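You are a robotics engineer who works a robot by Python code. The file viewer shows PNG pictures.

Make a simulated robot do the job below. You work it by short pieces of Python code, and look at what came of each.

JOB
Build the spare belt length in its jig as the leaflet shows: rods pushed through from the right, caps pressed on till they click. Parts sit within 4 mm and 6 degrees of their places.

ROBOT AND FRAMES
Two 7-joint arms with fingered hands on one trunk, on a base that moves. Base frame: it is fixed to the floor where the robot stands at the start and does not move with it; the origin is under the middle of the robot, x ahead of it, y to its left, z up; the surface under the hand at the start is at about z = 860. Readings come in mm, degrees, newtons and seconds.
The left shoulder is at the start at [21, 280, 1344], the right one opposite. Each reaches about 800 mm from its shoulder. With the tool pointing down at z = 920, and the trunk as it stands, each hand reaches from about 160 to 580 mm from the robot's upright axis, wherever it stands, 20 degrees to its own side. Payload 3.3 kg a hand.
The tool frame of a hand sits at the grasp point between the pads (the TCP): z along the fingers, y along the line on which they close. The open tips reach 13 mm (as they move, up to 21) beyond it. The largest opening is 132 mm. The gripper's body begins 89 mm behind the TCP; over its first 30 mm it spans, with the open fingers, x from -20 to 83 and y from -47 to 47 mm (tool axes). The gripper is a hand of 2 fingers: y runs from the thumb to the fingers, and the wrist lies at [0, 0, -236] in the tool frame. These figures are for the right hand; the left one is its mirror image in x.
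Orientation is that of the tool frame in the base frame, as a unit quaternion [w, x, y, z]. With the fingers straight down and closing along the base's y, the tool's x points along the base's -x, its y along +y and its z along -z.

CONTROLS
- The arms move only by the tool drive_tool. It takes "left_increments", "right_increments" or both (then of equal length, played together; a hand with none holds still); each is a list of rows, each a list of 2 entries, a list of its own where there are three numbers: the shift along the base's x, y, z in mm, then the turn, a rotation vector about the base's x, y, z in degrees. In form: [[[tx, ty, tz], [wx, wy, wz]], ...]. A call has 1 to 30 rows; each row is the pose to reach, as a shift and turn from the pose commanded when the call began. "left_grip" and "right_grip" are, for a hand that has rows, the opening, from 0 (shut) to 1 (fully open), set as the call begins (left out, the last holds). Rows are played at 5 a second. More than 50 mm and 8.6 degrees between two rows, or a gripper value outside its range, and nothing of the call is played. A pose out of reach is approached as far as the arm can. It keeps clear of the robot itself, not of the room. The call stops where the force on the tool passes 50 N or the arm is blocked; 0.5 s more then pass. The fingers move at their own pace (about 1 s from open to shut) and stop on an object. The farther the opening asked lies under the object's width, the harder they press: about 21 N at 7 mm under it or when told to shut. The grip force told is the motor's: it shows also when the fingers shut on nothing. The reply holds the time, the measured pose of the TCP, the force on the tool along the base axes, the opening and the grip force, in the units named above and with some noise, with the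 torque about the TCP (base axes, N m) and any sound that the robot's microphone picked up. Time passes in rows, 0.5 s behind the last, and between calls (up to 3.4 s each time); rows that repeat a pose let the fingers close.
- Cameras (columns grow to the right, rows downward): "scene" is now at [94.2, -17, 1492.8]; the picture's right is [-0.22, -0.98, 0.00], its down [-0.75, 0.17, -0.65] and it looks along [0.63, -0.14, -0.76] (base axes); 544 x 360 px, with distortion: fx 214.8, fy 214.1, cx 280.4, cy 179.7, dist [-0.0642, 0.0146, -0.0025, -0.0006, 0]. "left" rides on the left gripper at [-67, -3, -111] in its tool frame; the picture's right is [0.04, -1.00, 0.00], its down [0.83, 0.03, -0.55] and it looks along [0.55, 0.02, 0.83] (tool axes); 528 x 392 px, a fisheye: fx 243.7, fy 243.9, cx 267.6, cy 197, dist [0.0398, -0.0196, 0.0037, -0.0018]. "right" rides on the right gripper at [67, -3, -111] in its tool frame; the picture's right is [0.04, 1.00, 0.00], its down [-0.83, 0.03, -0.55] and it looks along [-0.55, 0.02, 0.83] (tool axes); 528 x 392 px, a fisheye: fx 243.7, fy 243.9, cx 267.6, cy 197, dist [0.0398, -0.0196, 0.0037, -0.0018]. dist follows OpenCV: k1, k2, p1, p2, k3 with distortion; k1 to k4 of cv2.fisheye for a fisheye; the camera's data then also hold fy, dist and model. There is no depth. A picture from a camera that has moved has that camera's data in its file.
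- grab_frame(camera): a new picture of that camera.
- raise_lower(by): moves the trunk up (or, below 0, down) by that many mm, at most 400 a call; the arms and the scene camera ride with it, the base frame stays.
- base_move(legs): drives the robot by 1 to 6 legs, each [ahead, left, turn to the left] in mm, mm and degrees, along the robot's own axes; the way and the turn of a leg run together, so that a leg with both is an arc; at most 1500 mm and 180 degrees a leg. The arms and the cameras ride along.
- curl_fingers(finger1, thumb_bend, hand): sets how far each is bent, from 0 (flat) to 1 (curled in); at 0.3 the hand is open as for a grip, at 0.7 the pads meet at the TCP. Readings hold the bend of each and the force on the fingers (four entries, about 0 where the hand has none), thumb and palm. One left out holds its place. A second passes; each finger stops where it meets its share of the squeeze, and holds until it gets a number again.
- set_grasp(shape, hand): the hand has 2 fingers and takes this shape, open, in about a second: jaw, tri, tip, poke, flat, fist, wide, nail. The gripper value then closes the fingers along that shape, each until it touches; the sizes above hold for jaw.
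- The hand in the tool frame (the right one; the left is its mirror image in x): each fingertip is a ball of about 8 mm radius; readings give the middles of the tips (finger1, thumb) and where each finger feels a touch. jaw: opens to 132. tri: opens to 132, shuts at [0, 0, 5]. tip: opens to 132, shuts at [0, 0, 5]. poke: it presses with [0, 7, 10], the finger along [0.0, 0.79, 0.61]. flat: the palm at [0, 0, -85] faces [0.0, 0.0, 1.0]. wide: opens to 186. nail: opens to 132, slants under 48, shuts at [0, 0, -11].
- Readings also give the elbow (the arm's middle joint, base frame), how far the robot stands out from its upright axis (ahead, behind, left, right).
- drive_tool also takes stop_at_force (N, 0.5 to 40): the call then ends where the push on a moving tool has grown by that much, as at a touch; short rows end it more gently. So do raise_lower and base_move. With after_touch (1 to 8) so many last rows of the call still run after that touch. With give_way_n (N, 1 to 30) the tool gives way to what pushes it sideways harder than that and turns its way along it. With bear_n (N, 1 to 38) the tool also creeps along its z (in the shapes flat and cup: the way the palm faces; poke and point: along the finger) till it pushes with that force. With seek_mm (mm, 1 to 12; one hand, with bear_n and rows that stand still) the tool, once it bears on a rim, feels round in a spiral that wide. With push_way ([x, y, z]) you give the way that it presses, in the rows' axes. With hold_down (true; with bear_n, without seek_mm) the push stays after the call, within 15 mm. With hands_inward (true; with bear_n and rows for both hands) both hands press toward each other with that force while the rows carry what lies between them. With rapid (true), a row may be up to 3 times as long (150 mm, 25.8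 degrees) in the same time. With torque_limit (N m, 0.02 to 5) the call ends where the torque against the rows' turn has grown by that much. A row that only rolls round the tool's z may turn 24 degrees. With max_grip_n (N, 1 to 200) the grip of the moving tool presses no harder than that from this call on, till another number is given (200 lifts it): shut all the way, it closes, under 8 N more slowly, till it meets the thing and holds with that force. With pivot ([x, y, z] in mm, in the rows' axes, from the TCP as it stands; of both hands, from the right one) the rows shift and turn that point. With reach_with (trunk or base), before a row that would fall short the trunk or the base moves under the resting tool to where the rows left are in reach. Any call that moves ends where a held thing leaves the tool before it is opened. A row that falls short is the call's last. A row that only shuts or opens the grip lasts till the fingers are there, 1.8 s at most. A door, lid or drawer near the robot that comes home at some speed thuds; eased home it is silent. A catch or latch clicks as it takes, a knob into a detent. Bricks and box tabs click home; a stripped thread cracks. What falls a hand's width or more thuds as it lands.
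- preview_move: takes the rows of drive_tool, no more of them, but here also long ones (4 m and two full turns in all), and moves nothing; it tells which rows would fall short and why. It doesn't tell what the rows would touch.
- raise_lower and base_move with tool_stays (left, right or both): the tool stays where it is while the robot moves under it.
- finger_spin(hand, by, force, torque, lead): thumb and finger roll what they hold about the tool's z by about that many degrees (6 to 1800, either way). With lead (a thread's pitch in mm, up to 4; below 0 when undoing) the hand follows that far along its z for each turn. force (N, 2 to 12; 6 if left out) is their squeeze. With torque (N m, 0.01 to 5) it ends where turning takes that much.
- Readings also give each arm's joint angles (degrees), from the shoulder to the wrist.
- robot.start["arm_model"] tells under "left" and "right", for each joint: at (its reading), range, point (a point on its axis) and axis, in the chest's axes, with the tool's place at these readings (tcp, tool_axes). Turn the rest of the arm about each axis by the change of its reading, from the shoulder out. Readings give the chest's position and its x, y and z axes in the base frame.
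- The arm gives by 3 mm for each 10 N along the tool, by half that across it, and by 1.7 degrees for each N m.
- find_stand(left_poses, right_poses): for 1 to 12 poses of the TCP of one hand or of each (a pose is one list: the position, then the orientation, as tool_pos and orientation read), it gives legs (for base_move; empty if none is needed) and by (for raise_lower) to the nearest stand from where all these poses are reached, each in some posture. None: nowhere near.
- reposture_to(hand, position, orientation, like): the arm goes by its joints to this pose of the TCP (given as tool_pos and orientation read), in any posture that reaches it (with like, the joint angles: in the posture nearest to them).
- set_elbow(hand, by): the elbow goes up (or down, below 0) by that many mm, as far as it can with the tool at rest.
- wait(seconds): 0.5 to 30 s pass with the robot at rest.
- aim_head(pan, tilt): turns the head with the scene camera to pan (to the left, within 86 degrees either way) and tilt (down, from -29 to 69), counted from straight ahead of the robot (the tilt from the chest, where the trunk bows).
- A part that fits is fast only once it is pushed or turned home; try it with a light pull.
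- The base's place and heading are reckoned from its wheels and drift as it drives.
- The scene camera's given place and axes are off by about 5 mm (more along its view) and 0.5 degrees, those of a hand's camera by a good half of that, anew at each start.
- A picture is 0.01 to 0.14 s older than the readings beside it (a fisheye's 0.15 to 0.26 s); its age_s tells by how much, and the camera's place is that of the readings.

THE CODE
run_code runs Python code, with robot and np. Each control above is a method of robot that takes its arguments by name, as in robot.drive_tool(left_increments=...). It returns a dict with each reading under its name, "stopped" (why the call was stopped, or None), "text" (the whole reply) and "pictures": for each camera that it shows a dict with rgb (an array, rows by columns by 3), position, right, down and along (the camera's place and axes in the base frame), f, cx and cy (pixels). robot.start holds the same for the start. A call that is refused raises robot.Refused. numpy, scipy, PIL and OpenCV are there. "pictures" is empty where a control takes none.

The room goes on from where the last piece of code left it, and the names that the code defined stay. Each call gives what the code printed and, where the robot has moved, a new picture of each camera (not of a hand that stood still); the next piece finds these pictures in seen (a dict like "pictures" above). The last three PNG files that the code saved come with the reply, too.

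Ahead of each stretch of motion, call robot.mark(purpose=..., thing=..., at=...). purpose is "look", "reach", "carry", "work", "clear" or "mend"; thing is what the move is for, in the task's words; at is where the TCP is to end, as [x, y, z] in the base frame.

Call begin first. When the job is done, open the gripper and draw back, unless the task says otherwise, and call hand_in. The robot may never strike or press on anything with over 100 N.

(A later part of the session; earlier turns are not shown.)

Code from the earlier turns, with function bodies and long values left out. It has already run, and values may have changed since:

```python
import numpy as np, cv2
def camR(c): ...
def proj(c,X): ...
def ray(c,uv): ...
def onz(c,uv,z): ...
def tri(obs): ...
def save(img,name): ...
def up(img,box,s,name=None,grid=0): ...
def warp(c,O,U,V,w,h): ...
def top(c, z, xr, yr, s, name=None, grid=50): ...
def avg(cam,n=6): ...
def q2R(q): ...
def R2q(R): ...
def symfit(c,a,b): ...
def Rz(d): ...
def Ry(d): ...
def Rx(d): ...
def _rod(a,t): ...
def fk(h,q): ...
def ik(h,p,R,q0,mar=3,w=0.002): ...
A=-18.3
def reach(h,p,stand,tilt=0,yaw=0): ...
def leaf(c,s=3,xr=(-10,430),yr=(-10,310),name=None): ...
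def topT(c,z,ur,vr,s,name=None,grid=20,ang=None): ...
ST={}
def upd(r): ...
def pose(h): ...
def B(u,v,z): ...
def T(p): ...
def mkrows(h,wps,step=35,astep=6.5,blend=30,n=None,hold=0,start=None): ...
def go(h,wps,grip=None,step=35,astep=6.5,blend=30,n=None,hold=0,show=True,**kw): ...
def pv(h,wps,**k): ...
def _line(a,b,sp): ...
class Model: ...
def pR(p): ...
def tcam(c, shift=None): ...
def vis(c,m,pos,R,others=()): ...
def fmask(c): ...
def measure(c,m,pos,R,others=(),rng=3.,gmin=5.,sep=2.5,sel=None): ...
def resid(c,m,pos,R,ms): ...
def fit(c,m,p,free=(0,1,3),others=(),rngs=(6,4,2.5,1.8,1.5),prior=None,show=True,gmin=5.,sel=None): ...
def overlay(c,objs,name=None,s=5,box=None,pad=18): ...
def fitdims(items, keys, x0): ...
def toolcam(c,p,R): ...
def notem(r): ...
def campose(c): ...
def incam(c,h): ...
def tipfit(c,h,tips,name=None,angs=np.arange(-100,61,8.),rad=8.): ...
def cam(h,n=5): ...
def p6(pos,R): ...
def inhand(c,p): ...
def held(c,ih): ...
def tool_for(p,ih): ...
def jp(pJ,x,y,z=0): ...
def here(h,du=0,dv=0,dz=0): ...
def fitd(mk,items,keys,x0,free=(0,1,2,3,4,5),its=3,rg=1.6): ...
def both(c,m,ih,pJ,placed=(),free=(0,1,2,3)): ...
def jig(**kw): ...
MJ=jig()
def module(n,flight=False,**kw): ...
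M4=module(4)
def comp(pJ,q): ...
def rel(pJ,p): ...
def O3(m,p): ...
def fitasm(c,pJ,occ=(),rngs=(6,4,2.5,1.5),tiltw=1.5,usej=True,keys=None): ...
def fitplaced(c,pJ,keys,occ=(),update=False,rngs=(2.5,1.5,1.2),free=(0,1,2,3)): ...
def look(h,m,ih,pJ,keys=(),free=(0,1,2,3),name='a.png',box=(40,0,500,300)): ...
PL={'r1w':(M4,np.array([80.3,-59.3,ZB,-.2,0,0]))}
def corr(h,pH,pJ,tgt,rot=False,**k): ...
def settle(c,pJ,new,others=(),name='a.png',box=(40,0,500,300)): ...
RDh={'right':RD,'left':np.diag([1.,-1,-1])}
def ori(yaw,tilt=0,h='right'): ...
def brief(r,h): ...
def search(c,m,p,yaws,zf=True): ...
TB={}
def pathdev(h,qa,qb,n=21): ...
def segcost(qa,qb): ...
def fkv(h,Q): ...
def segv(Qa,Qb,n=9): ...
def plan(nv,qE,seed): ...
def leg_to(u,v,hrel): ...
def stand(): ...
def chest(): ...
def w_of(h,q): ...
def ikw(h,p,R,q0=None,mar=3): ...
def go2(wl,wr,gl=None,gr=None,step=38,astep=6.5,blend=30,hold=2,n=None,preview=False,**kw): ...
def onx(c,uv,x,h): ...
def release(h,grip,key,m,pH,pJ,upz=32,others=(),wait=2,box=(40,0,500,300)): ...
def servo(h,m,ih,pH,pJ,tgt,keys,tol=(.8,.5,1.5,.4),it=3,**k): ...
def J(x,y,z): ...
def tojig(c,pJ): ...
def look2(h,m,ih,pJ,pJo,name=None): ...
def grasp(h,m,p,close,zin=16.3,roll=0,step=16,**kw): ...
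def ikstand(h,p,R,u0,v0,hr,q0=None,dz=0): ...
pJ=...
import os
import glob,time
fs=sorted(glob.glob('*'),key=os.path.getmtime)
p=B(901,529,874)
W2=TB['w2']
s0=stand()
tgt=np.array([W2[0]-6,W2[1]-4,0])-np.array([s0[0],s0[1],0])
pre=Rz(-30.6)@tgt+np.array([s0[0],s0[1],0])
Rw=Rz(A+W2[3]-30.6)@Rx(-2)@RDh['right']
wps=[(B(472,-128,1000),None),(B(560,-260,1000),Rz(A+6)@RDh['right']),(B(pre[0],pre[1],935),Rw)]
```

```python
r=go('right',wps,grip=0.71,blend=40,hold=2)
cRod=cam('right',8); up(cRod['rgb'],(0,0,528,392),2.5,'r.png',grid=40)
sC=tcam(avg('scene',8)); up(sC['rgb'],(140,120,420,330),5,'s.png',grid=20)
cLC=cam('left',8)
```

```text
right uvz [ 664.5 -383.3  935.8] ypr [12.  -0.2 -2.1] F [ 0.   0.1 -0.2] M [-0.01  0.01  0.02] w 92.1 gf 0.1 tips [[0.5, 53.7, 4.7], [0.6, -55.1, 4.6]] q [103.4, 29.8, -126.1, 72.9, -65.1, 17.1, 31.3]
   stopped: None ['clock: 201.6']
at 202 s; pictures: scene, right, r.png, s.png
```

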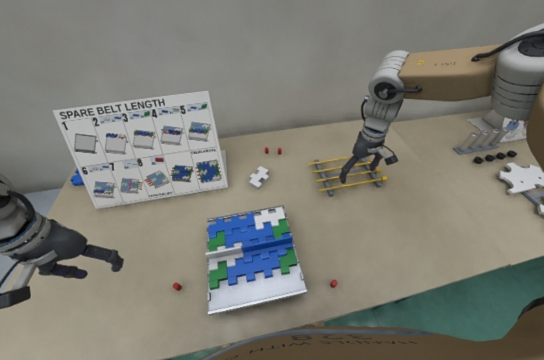

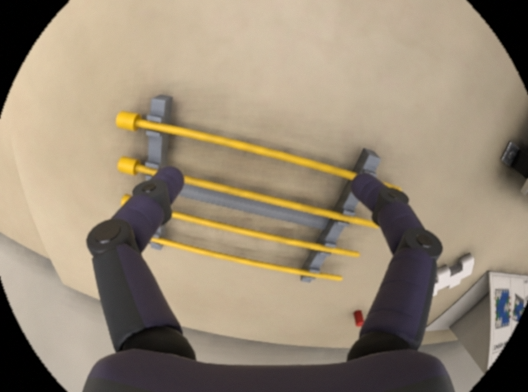

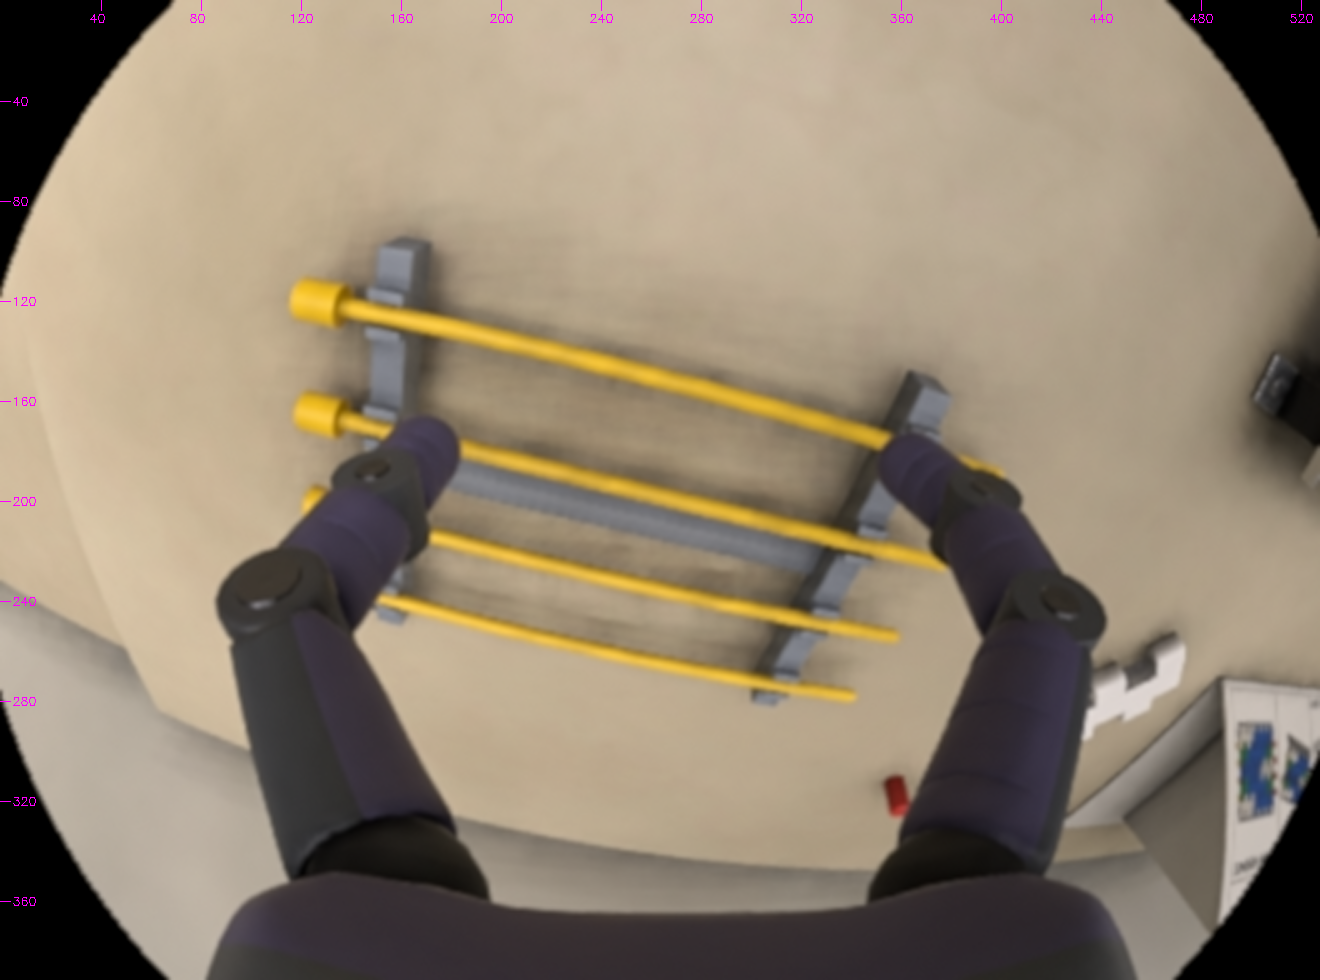

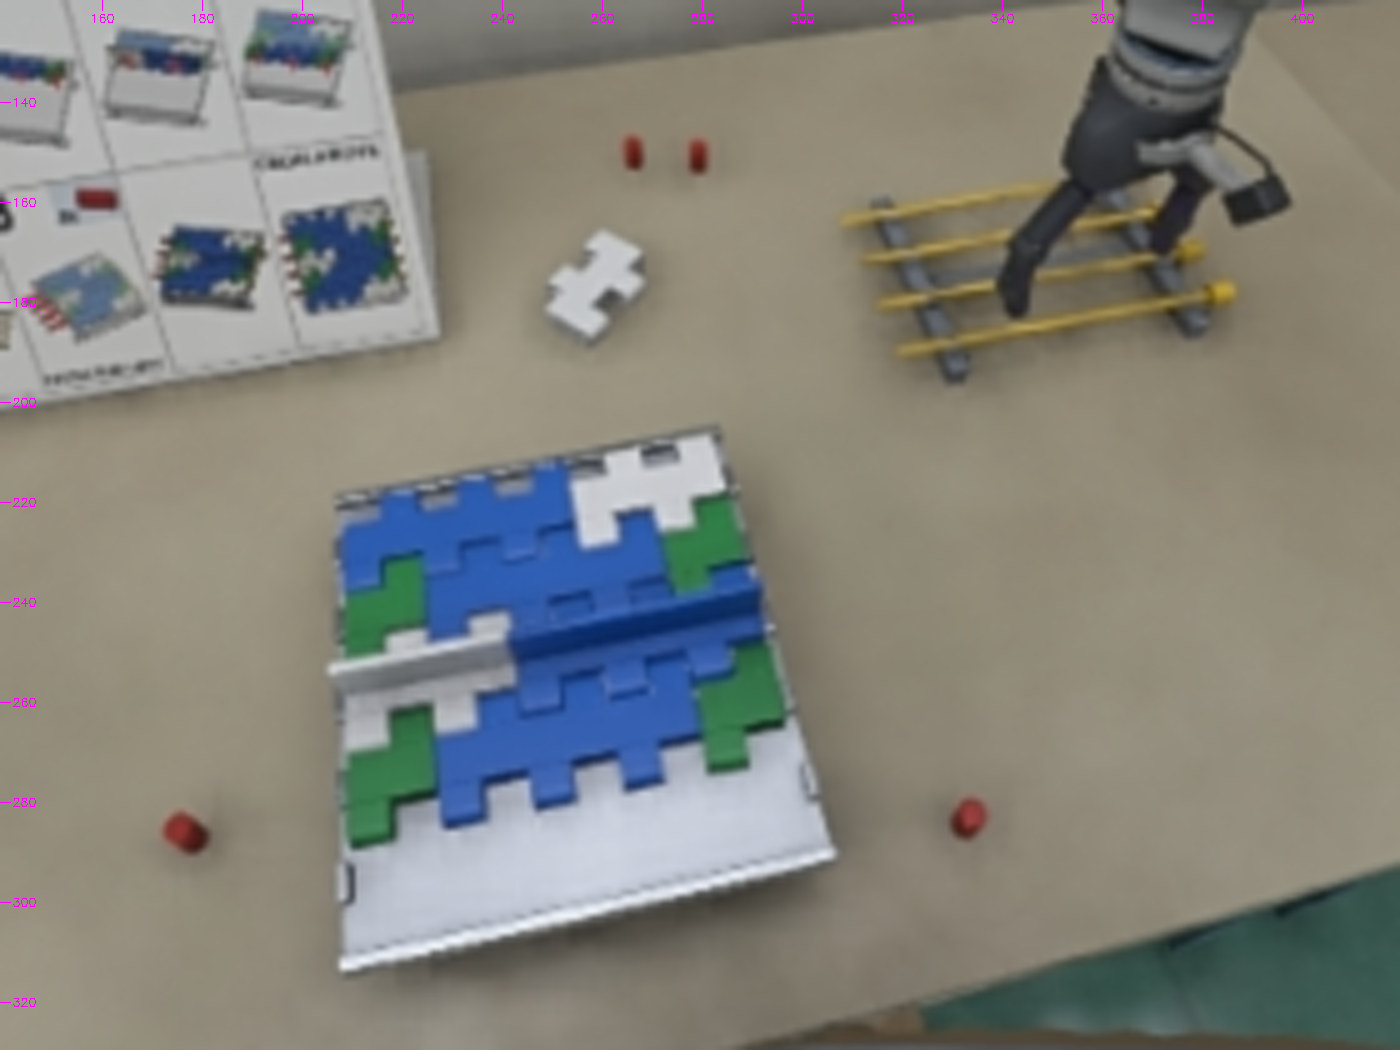

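```python
r=upd(robot.base_move(legs=[[0,0,30.6]])); brief(r,'both'); print(stand())
c=cam('right')
pW=fit(c,M4,np.array(W2),free=(0,1,3),rngs=(12,8,5,3,2,1.5))
overlay(c,[(M4,pW)],'a.png',box=(120,60,420,300))
print(c['tp'])
```

```text
left uvz [ 303.   378.7 1002. ] ypr [30.6  0.   0. ] F [-0.4 -0.3  0.7] M [-0.01 -0.01  0.  ] w 47.8 gf 0.2 tips [[0.0, 31.7, 4.9], [-0.1, -32.4, 5.3]] q [121.1, 48.1, -120.2, 132.4, -71.8, 10.1, 81.4]
right uvz [777.7 -99.2 935.3] ypr [42.2 -0.3 -2. ] F [ 0.  -0.1  0.3] M [-0.   -0.03  0.  ] w 92.1 gf 0.1 tips [[0.5, 53.7, 4.7], [0.6, -55.1, 4.6]] q [103.4, 29.8, -126.1, 72.9, -65.1, 17.1, 31.3]
   stopped: None ['clock: 203.6']
[197.  -36.   29.8]
fit [782.23 -90.96 860.    42.77   0.     0.  ] n 150 med|r| 0.34 in 0.73
[777.68874489 -99.23011677 935.3       ]
at 204 s; pictures: scene, right, left, a.png
```

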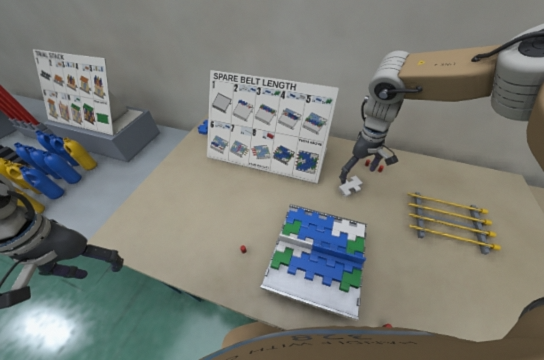

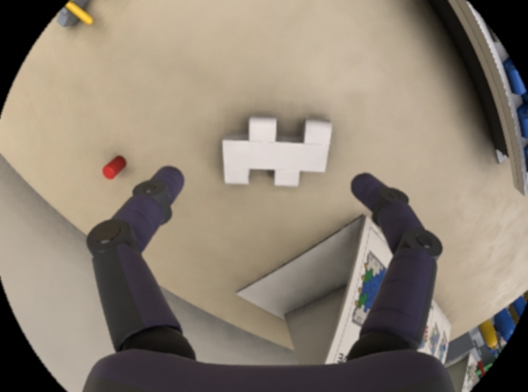

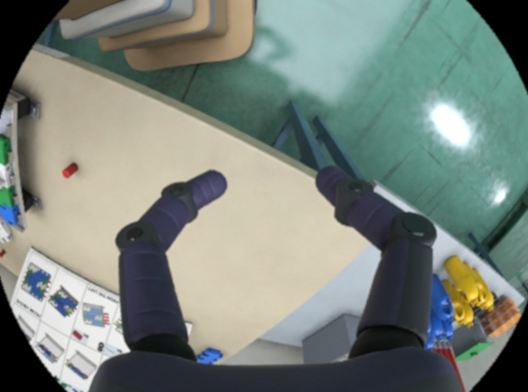

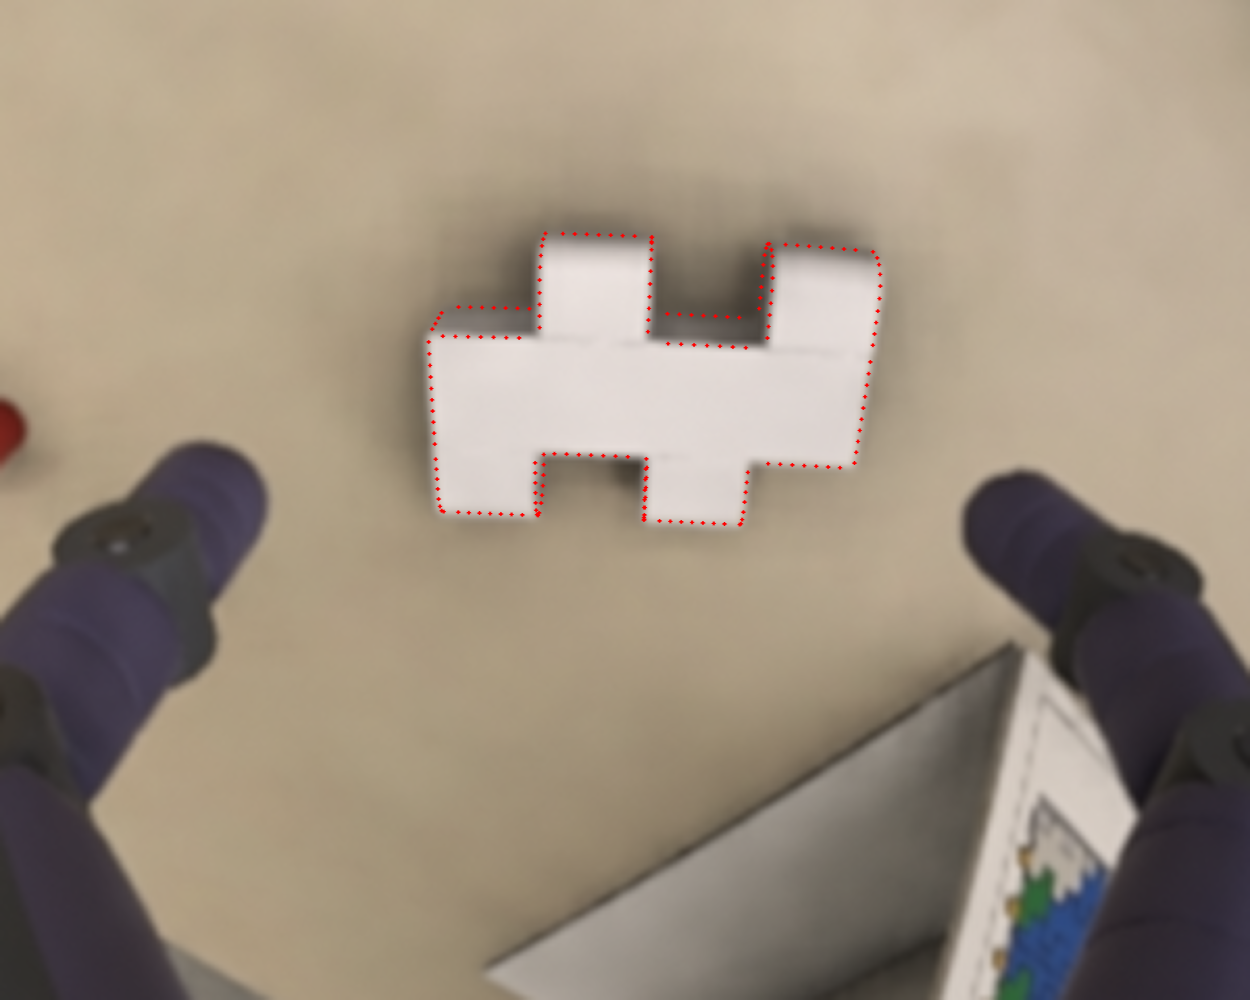

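```python
pW=fit(c,M4,pW,free=(0,1,2,3),rngs=(3,2,1.5))
cLb=cam('left',6); up(cLb['rgb'],(0,0,420,200),3.3,'l.png',grid=20)
cW=c; sW=tcam(avg('scene',8))
```

```text
fit [781.81 -91.51 861.4   42.83   0.     0.  ] n 149 med|r| 0.17 in 0.87
at 204 s; pictures: l.png
```

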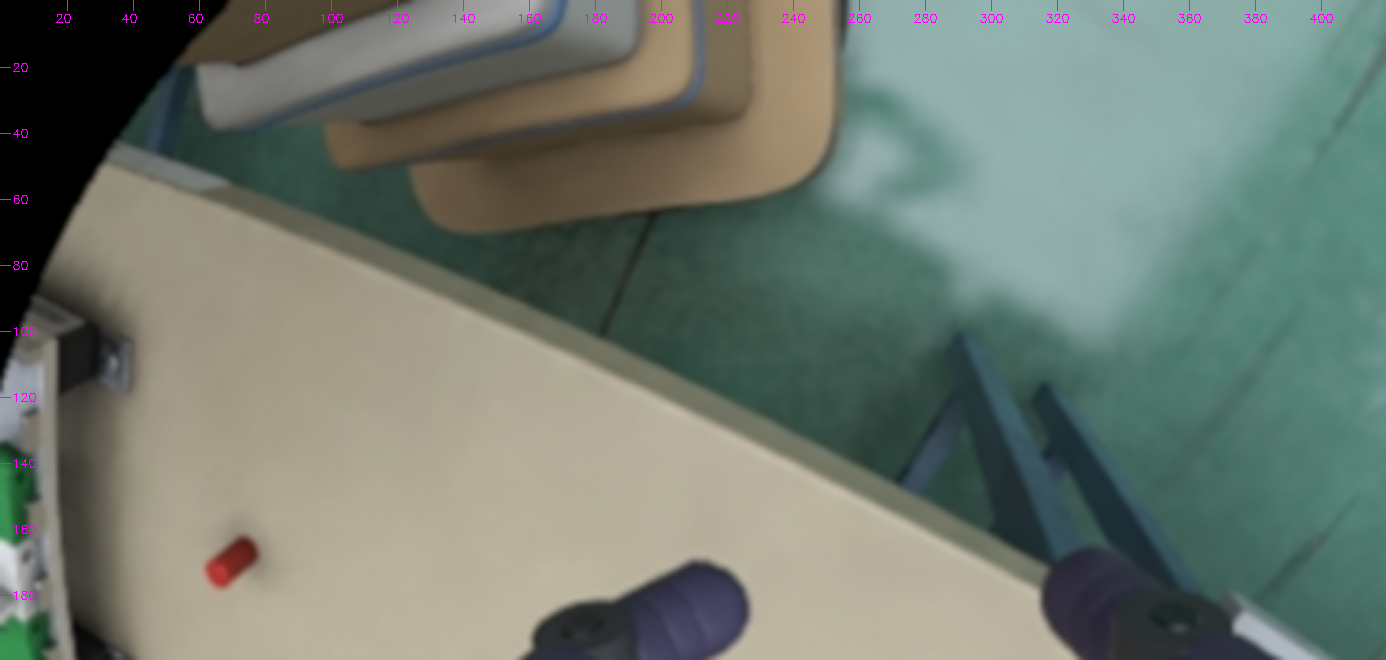

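```python
def rf(p):
    s=stand(); return Rz(-s[2])@(np.asarray(p)-np.array([s[0],s[1],0]))
for a,b in (((61,38),(170,10)),((100,51),(212,30)),((128,70),(250,55))):
    for z in range(200,1000,5):
        pa,pb=rf(onz(cLb,a,z)),rf(onz(cLb,b,z))
        if abs(pa[1]+pb[1])<6: print(z,pa.round(0),pb.round(0))
out=grasp('right',M4,pW,0.5,zin=16.3,roll=-2)
print([type(o) for o in out])
```

```text
645 [ 115. -139.  645.] [133. 134. 645.]
650 [ 116. -134.  650.] [134. 136. 650.]
450 [ 155. -172.  450.] [164. 170. 450.]
455 [ 156. -169.  455.] [164. 171. 455.]
right uvz [780.3 -91.6 878.2] ypr [42.7  0.1 -1.9] F [ 0.2 -0.1 -0.1] M [0.03 0.02 0.03] w 92.1 gf 0.1 tips [[0.5, 53.7, 4.7], [0.6, -55.1, 4.6]] q [93.7, 26.4, -124.3, 63.6, -61.7, 14.7, 27.5]
   stopped: None ['clock: 205.0']
fit [780.47 -90.18 861.54  42.74   0.     0.  ] n 158 med|r| 0.18 in 0.81
left to go [ 0.14  1.43 -0.36]
right uvz [781.3 -90.9 877. ] ypr [42.7 -0.1 -1.9] F [0.  0.4 0.1] M [-0.    0.01  0.02] w 73.4 gf 10.4 tips [[-0.2, 42.8, 4.3], [0.2, -46.7, 4.4]] q [93.5, 26.1, -124.3, 63.2, -61.6, 14.8, 27.5]
   stopped: None ['clock: 206.3']
fit [781.58 -91.51 861.92  43.35   0.     0.  ] n 74 med|r| 0.35 in 0.59
inhand [ 0.19 -0.18 15.1 ]
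[<class 'tuple'>, <class 'dict'>]
at 206 s; pictures: scene, right
```

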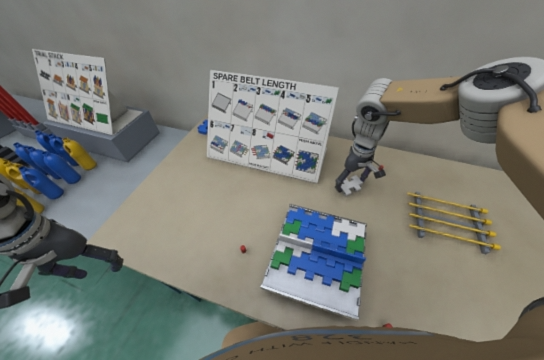

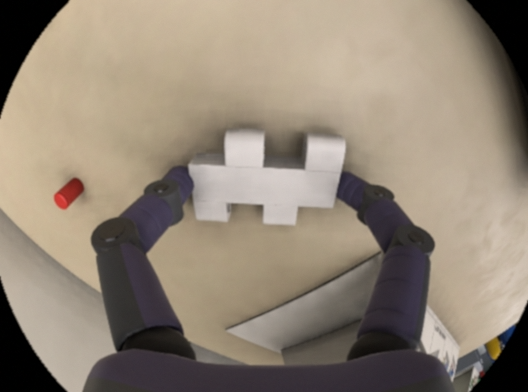

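```python
ih=out[0]; ihW=ih
Ds=np.array([195.,165.,-30.])
pt=jp(pJ,-80.3,-60.2,0); pt[4:]=0
robot.mark(purpose='carry',thing='flat white belt module',at=[float(x) for x in B(pt[0],pt[1],930)])
s0=stand()
prf=Rz(-Ds[2])@(np.array([pt[0],pt[1],0])-np.array([Ds[0],Ds[1],0])); pn=Rz(s0[2])@prf+np.array([s0[0],s0[1],0])
pp=np.array([pn[0],pn[1],980,pt[3]-Ds[2]+s0[2],0,0]); t,R=tool_for(pp,ih); print(prf,pp,T(t))
wps=[(here('right',-4,0,45),None),(B(690,-55,990),None),(t,R)]
r=pv('right',wps)
print(leg_to(*Ds))
```

```text
[ 325.83685356 -103.7829037     0.        ] [531.45229884  35.28959277 980.          58.70796295   0.           0.        ] [530.96909224  35.79971226 995.08205953]
every row is in reach
right fingertips at the last pose, as now bent (base frame): [[489.0, -99.0, 989.0], [546.0, -168.0, 992.0]]
[-2.59948675402377, 210.35818581582691, -59.699999999999996]
at 206 s; pictures: scene
```

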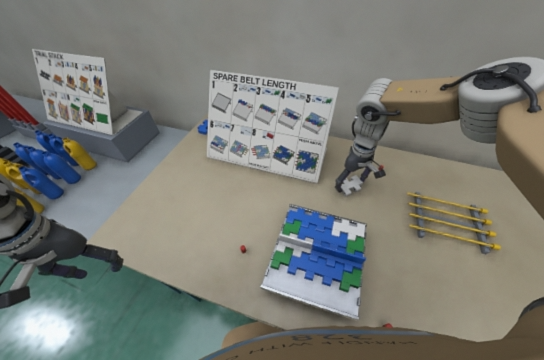

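```python
r=go('right',wps,blend=35)
r=upd(robot.base_move(legs=[leg_to(*Ds)])); brief(r,'both'); print(stand())
c=cam('right')
pH=fit(c,M4,held(c,ih),free=(0,1,2,3),rngs=(4,3,2,1.5))
pJ0=np.array(pJ); pJ0[4:]=0
pJn=fitasm(c,pJ0,[O3(M4,pH)],rngs=(10,7,5,3,2,1.5))
print(rel(pJn,pH).round(2), inhand(c,pH)[0].round(2))
overlay(c,[(M4,pH),(MJ,pJn)]+[(PL[k][0],comp(pJn,PL[k][1])) for k in PL],'a.png',box=(60,40,480,340))
sD=tcam(avg('scene',8)); up(sD['rgb'],(0,40,300,260),4.5,'s.png',grid=20)
```

```text
right uvz [530.3  35.9 995. ] ypr [58.2 -0.1 -1.9] F [ 0.6  0.4 -0.2] M [ 0.   -0.01  0.03] w 73.3 gf 9.6 tips [[-0.2, 42.8, 4.3], [0.2, -46.7, 4.4]] q [110.7, 7.6, -107.5, 111.2, -71.0, 12.6, 74.1]
   stopped: None ['clock: 209.0']
left uvz [ 608.2  272.9 1000.9] ypr [-30.5   0.    0. ] F [ 0.3 -0.1 -0.3] M [-0.01  0.02  0.02] w 47.8 gf 0.1 tips [[0.0, 31.7, 4.9], [-0.1, -32.4, 5.3]] q [120.9, 47.9, -120.2, 132.3, -71.7, 10.0, 81.5]
right uvz [419.3 -91.4 994.1] ypr [-2.8  0.  -1.6] F [ 0.8  0.8 -0.2] M [ 0.01 -0.01  0.02] w 73.3 gf 9.8 tips [[-0.2, 42.8, 4.3], [0.2, -46.7, 4.4]] q [110.7, 7.7, -107.4, 111.2, -70.9, 12.6, 74.0]
   stopped: None ['clock: 212.0']
[197.2 168.1 -31.1]
fit [419.46 -93.39 978.61  -2.68   0.1    0.25] n 153 med|r| 0.3 in 0.69
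asm [504.93 -32.14 908.52  -1.73  -0.25  -0.32] n 537 med 0.17
[-83.26 -64.21  70.1   -0.95   0.36   0.57] [-0.28 -1.57 15.54]
at 212 s; pictures: scene, right, left, a.png, s.png
```

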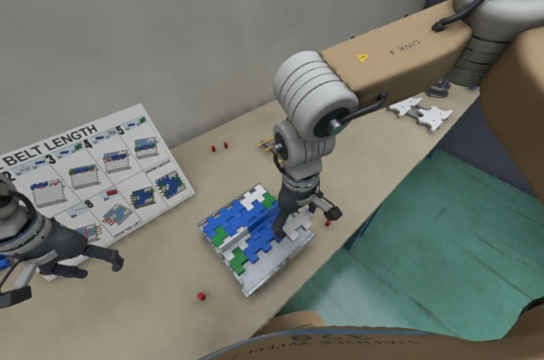

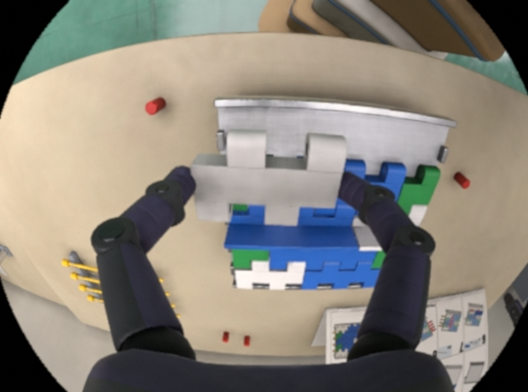

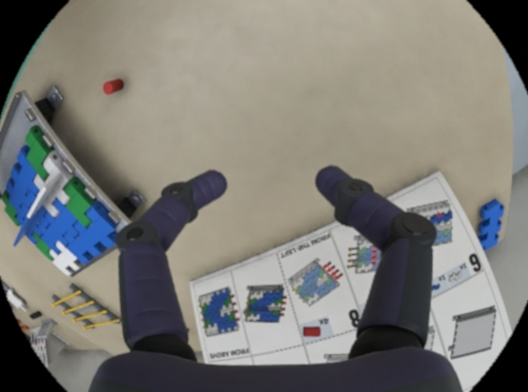

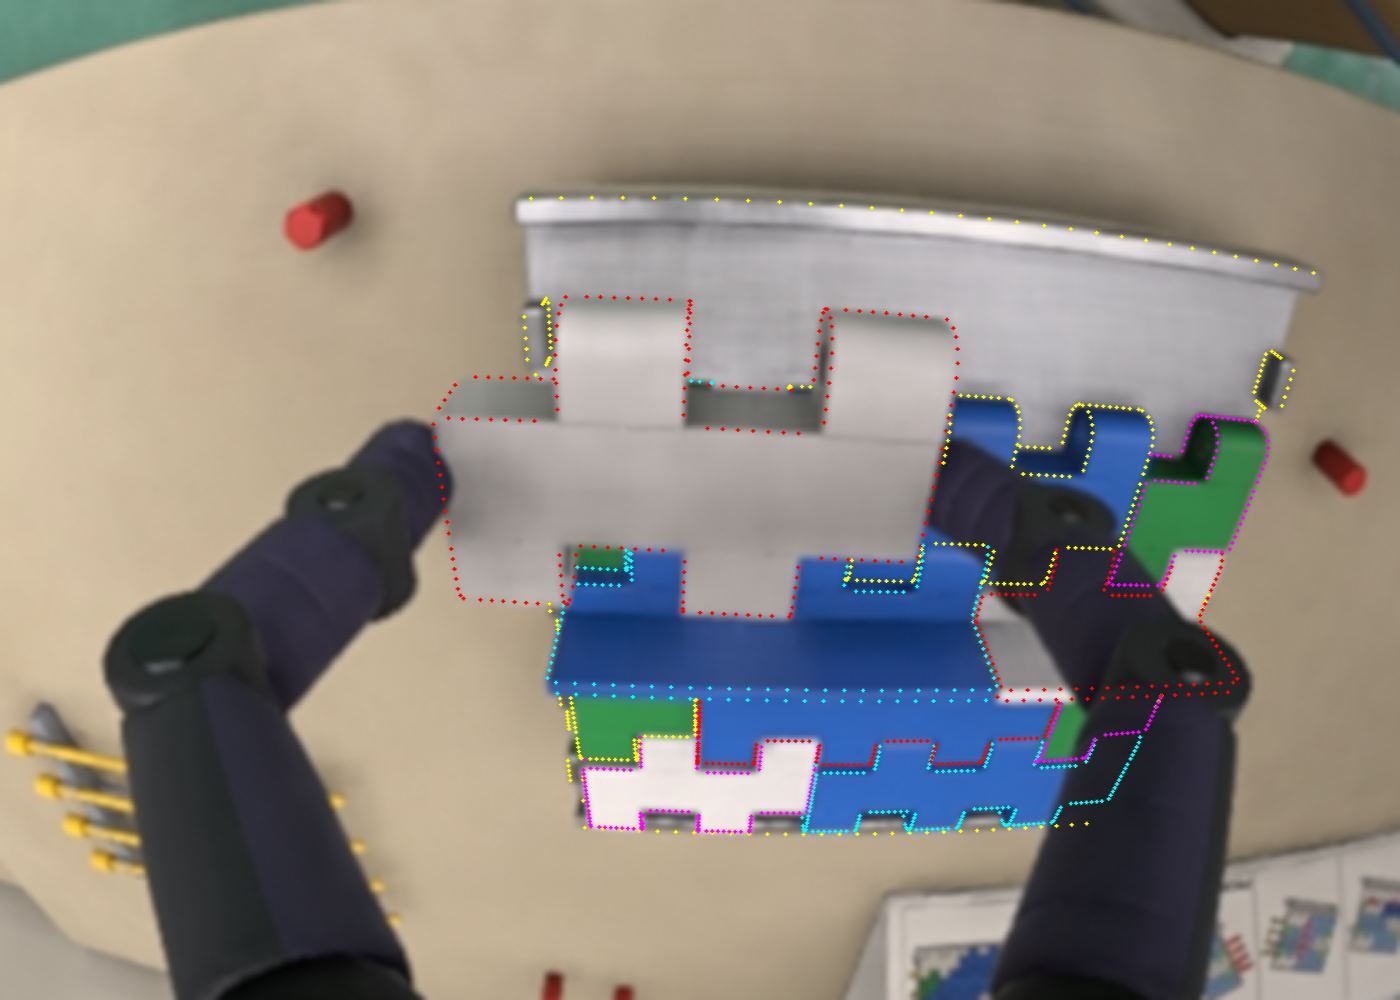

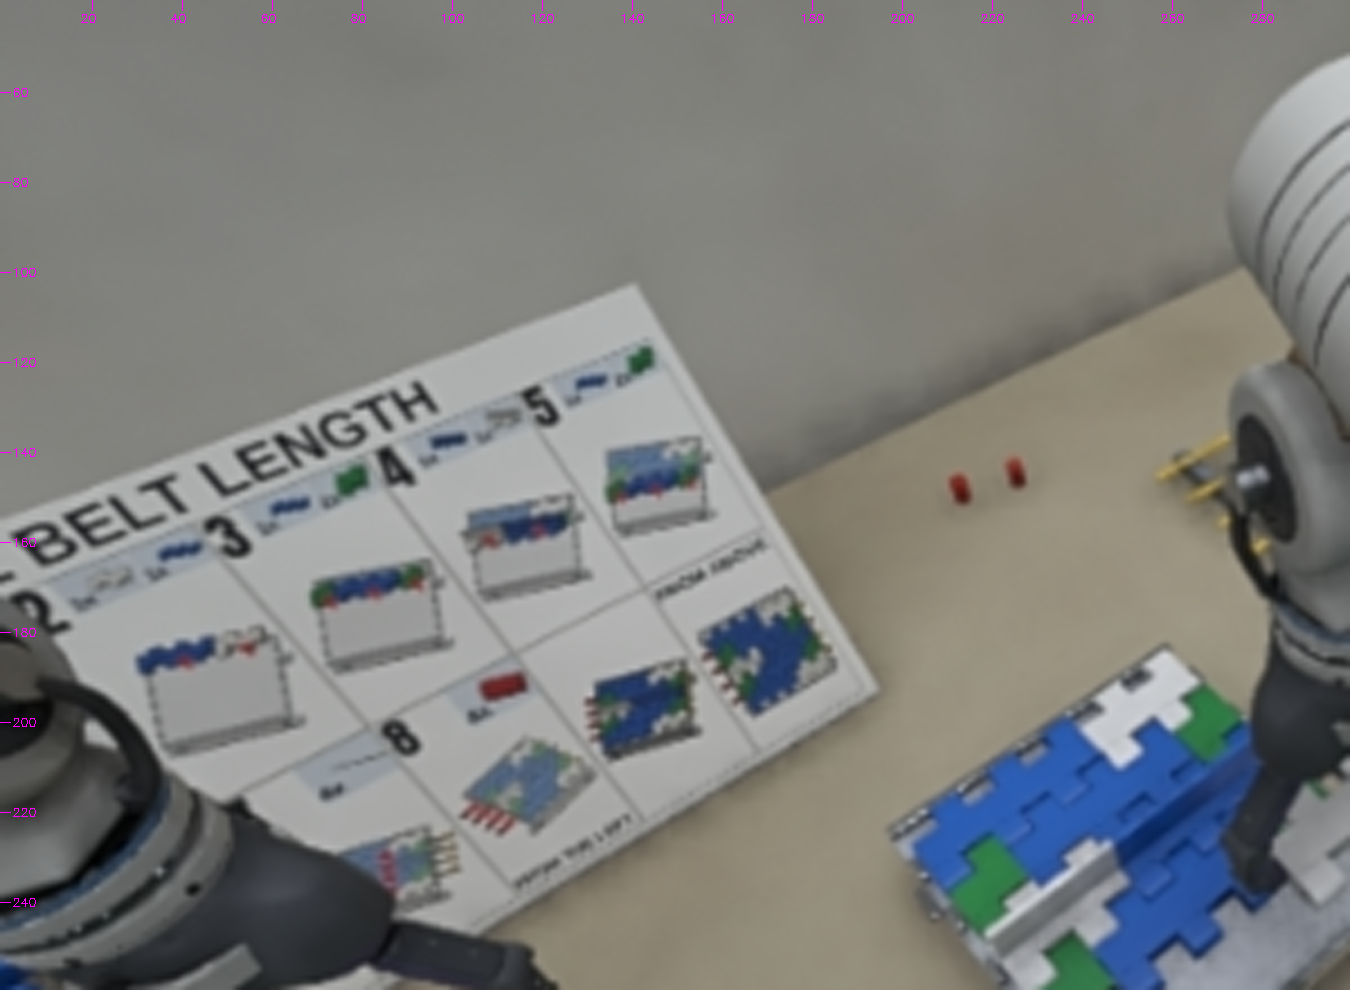

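```python
pJ=pJn
pH=fit(c,M4,pH,free=(0,1,2,3,4,5),rngs=(2.5,1.5,1.2)); ih=inhand(c,pH); print(ih[0].round(2),rel(pJ,pH).round(2))
for k in PL: print(k,PL[k][1].round(2))
corr('right',pH,pJ,[-80.5,-60.1,21,0],rot=True,step=18,hold=3)
c,pH,pJ,o=look('right',M4,ih,pJ,['r4gr','r4b'],free=(0,1,2,3,4,5),box=(130,60,420,260))
```

```text
fit [419.83 -93.42 978.7   -2.71  -1.44   0.34] n 148 med|r| 0.24 in 0.85
[-0.65 -1.59 15.45] [-82.89 -64.22  70.19  -0.98  -1.19   0.66]
r1w [ 79.89 -59.44   1.     0.47   0.     0.  ]
r1b [78.9 40.4  1.   0.3  0.   0. ]
r2b [39.95 -0.5   1.    0.1   0.    0.  ]
r2gr [ 39.7 -80.9   1.    1.8   0.    0. ]
r2gl [39.7 79.9  1.   2.   0.   0. ]
r3b [  0.25 -40.5    1.     0.3    0.     0.  ]
r3w [ 0.2 59.8  1.   0.1  0.   0. ]
r4b [-39.6   -0.5    1.    -0.15   0.     0.  ]
r4gl [-39.51  80.33   1.    -0.67   0.     0.  ]
r4gr [-40.68 -80.32   1.    -2.08   0.     0.  ]
cmd [  2.73   3.77 -49.2 ] dyaw 0.98
right uvz [422.6 -88.3 946.2] ypr [-1.5 -0.2 -1.8] F [ 0.2  0.2 -0.4] M [ 0.03 -0.01  0.  ] w 73.3 gf 9.8 tips [[-0.2, 42.8, 4.3], [0.2, -46.7, 4.4]] q [103.9, 5.5, -111.6, 108.0, -68.4, 5.5, 71.6]
   stopped: None ['clock: 214.1']
fit [423.3  -90.38 930.71  -1.41  -1.77   0.06] n 156 med|r| 0.23 in 0.79
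asm [505.22 -32.11 910.13  -1.32  -0.22  -0.31] n 532 med 0.2
held [-80.47 -60.25  20.57  -0.09  -1.54   0.37] inhand [-0.71 -1.59 15.55]
   r4gr [-40.7  -80.59   1.13  -0.57  -0.01   0.01] n 22
   r4b [-40.36  -0.87   2.43  -0.28   0.    -0.  ] n 82
at 214 s; pictures: scene, right, a.png
```

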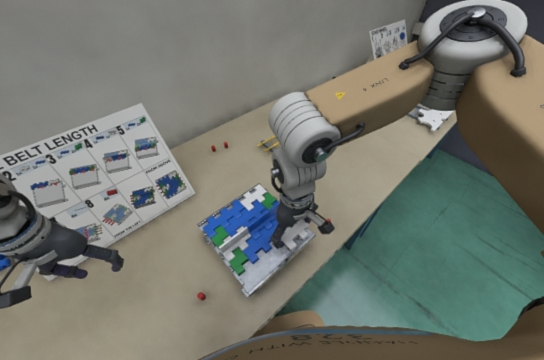

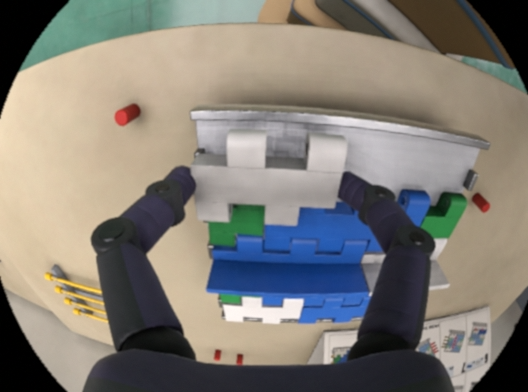

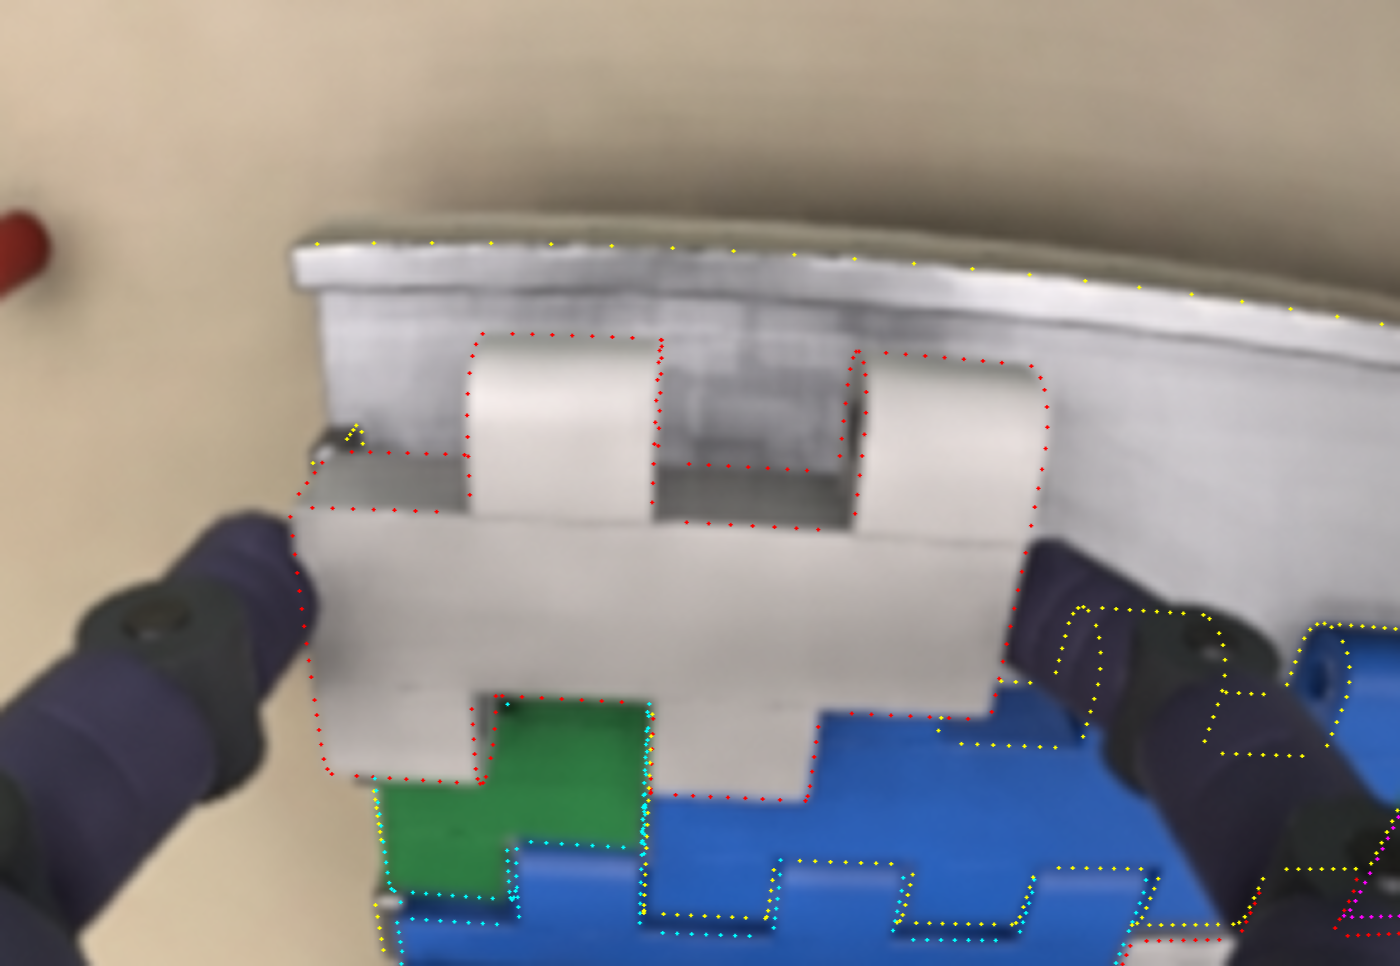

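```python
ih=inhand(c,pH)
corr('right',pH,pJ,[-80.5,-60.05,7.5,0],rot=False,n=4,hold=3,stop_at_force=3)
c,pH,pJ,o=look('right',M4,ih,pJ,['r4gr','r4b'],free=(0,1,2,3,4,5),box=(130,60,420,260))
print(ST.get('right_mean force'))
```

```text
cmd [  0.02   0.13 -13.07] dyaw 0
right uvz [422.2 -87.9 936.3] ypr [-1.5 -0.2 -1.8] F [ 0.5  0.1 -0.4] M [ 0.03 -0.01  0.02] w 67.0 gf 9.7 tips [[-0.9, 40.4, 5.2], [0.2, -44.2, 5.8]] q [102.6, 5.3, -112.3, 107.5, -68.0, 4.3, 71.3]
   stopped: stopped in row 5 (right hand): the force on the tool changed by as much as was asked; the commanded pose now lies on the row's line, as far along as the tool got ['clock: 215.6', "stopped in row 5 (right hand): the force on the tool changed by as much as was asked; the commanded pose now lies on the row's line, as far along as the tool got"]
fit [424.89 -90.78 920.    -2.17  -6.48  -1.56] n 124 med|r| 0.45 in 0.54
asm [504.85 -30.54 909.35  -1.33  -0.15  -0.4 ] n 522 med 0.22
held [-78.51 -62.16  10.42  -0.88  -6.33  -1.16] inhand [-2.67 -2.33 16.39]
   r4gr [-39.12 -80.53   0.88  -3.94   0.01  -0.01] n 31
   r4b [-40.41  -1.04   2.43  -0.28   0.    -0.  ] n 91
[0.28, 0.07, -0.43]
at 216 s; pictures: scene, right, a.png
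```

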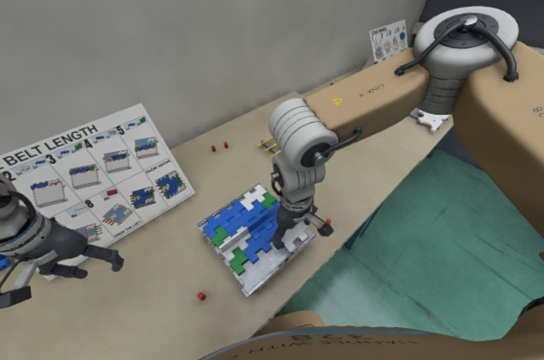

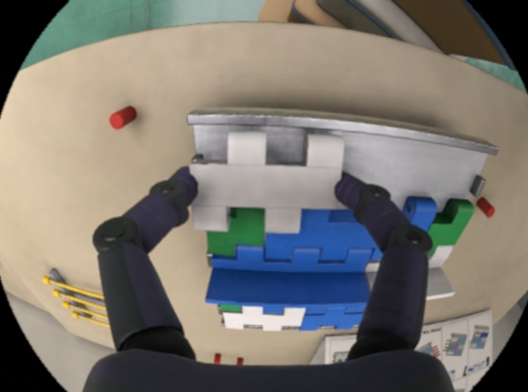

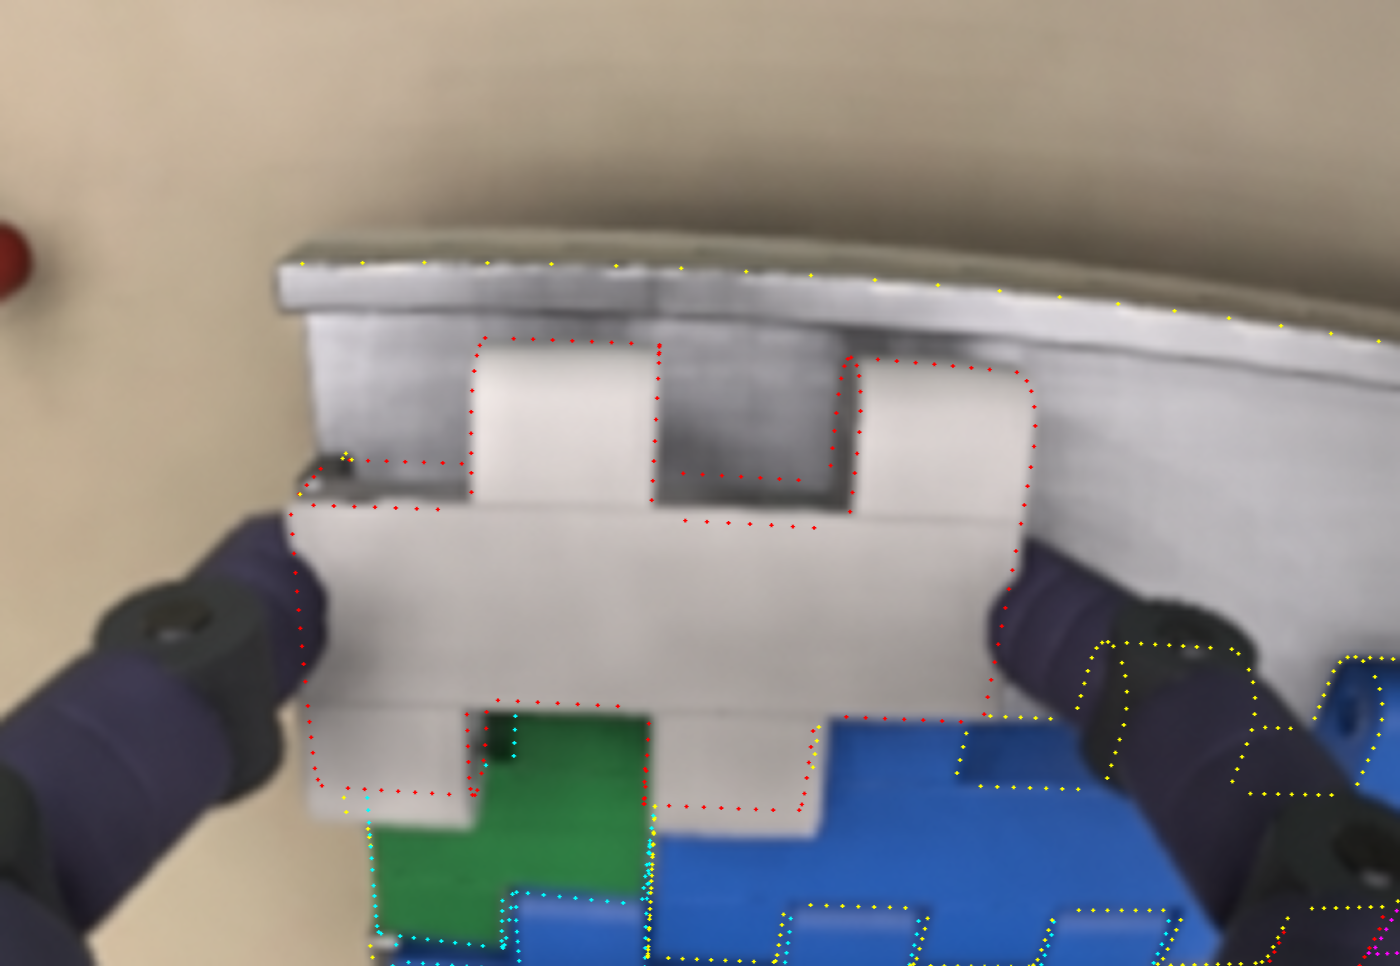

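```python
best=[]
for pit in (-12,-18,-24,-30):
    p0=np.array(pH); p0[4]=pit; p0[2]=921; p0[0]+=1
    p=fit(c,M4,p0,free=(0,1,2,3,4,5),rngs=(5,3,2,1.5,1.2)); best.append(p); print(rel(pJ,p).round(2))
pH=best[1]
o=fitplaced(c,pJ,['r4gr','r4b','r3b'],[O3(M4,pH)])
overlay(c,[(M4,pH),(MJ,pJ)]+[(PL[k][0],comp(pJ,o.get(k,PL[k][1]))) for k in PL],'a.png',box=(170,100,380,260),s=7)
up(c['rgb'],(170,100,380,260),6.5,'b.png')
s_=tcam(avg('scene',10)); up(s_['rgb'],(220,190,340,300),10,'s.png')
print(ST['text'])
```

```text
fit [426.16 -90.4  923.23  -0.78 -18.6   -2.2 ] n 170 med|r| 0.27 in 0.76
[-77.24 -61.76  13.64   0.41 -18.45  -1.77]
fit [426.16 -90.4  923.23  -0.78 -18.6   -2.2 ] n 170 med|r| 0.27 in 0.76
[-77.24 -61.76  13.64   0.41 -18.45  -1.77]
fit [426.16 -90.4  923.23  -0.78 -18.6   -2.2 ] n 170 med|r| 0.27 in 0.76
[-77.24 -61.76  13.64   0.41 -18.45  -1.77]
fit [422.47 -90.3  922.34  -0.98 -19.28  -1.64] n 105 med|r| 0.22 in 0.76
[-80.94 -61.75  12.76   0.21 -19.14  -1.21]
   r4gr [-39.1  -80.52   0.86  -3.96   0.01  -0.01] n 30
   r4b [-40.25  -0.88   2.26  -0.21   0.    -0.  ] n 79
   r3b [ -0.04 -40.27   0.93   0.21   0.    -0.  ] n 78
clock: 215.6
left_tool_pos: [663.1, 67.3, 1001.4]
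left_orientation: [-0.001, 0.911, -0.412, -0.001]
left_ft_force: [0.2, 0.3, -0.9]
left_moment: [-0.01, 0.01, -0.03]
left_width: 47.8
left_finger_force: 0.0
left_shape: jaw
left_bend: [0.56, 0.56]
left_finger forces: [0.0, 0.0, 0.0, 0.1, 0.0, 0.0]
left_fingertips: [[0.0, 31.7, 4.9], [-0.1, -32.4, 5.3]]
left_joint angles: [120.9, 48.0, -120.2, 132.2, -71.7, 10.0, 81.4]
left_elbow: [740.3, 248.4, 1365.4]
right_tool_pos: [373.3, -216.0, 936.3]
right_orientation: [-0.001, 0.172, 0.985, -0.016]
right_ft_force: [0.5, -0.1, -0.4]
right_moment: [0.02, -0.02, 0.02]
right_width: 67.0
right_finger_force: 9.7
right_shape: jaw
right_bend: [0.51, 0.49]
right_finger forces: [8.7, 0.1, 0.0, 0.0, 8.8, 0.0]
right_fingertips: [[-0.9, 40.4, 5.2], [0.2, -44.2, 5.8]]
right_touch: [[-0.2, 38.1, 4.6], [-0.2, -40.5, 4.8]]
right_joint angles: [102.6, 5.3, -112.3, 107.5, -68.0, 4.3, 71.3]
right_elbow: [224.0, -321.5, 1320.2]
right joints allow a turn about the tool's z of: [100.0, -250.0]
trunk travel left (down, up): [-552.0, 209.0]
robot x, y, heading: [239.9, 97.6, -49.3]
stands out: [372.0, 310.0, 553.0, 345.0]
chest position: [242.8, 93.2, 1270.9]
chest axes: [[0.6506, -0.7593, -0.0139], [0.7594, 0.6507, -0.0012], [0.0099, -0.0098, 0.9999]]
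head pan, tilt: [-12.6, 49.6]
stopped in row 5 (right hand): the force on the tool changed by as much as was asked; the commanded pose now lies on the row's line, as far along as the tool got
at 216 s; pictures: a.png, b.png, s.png
```

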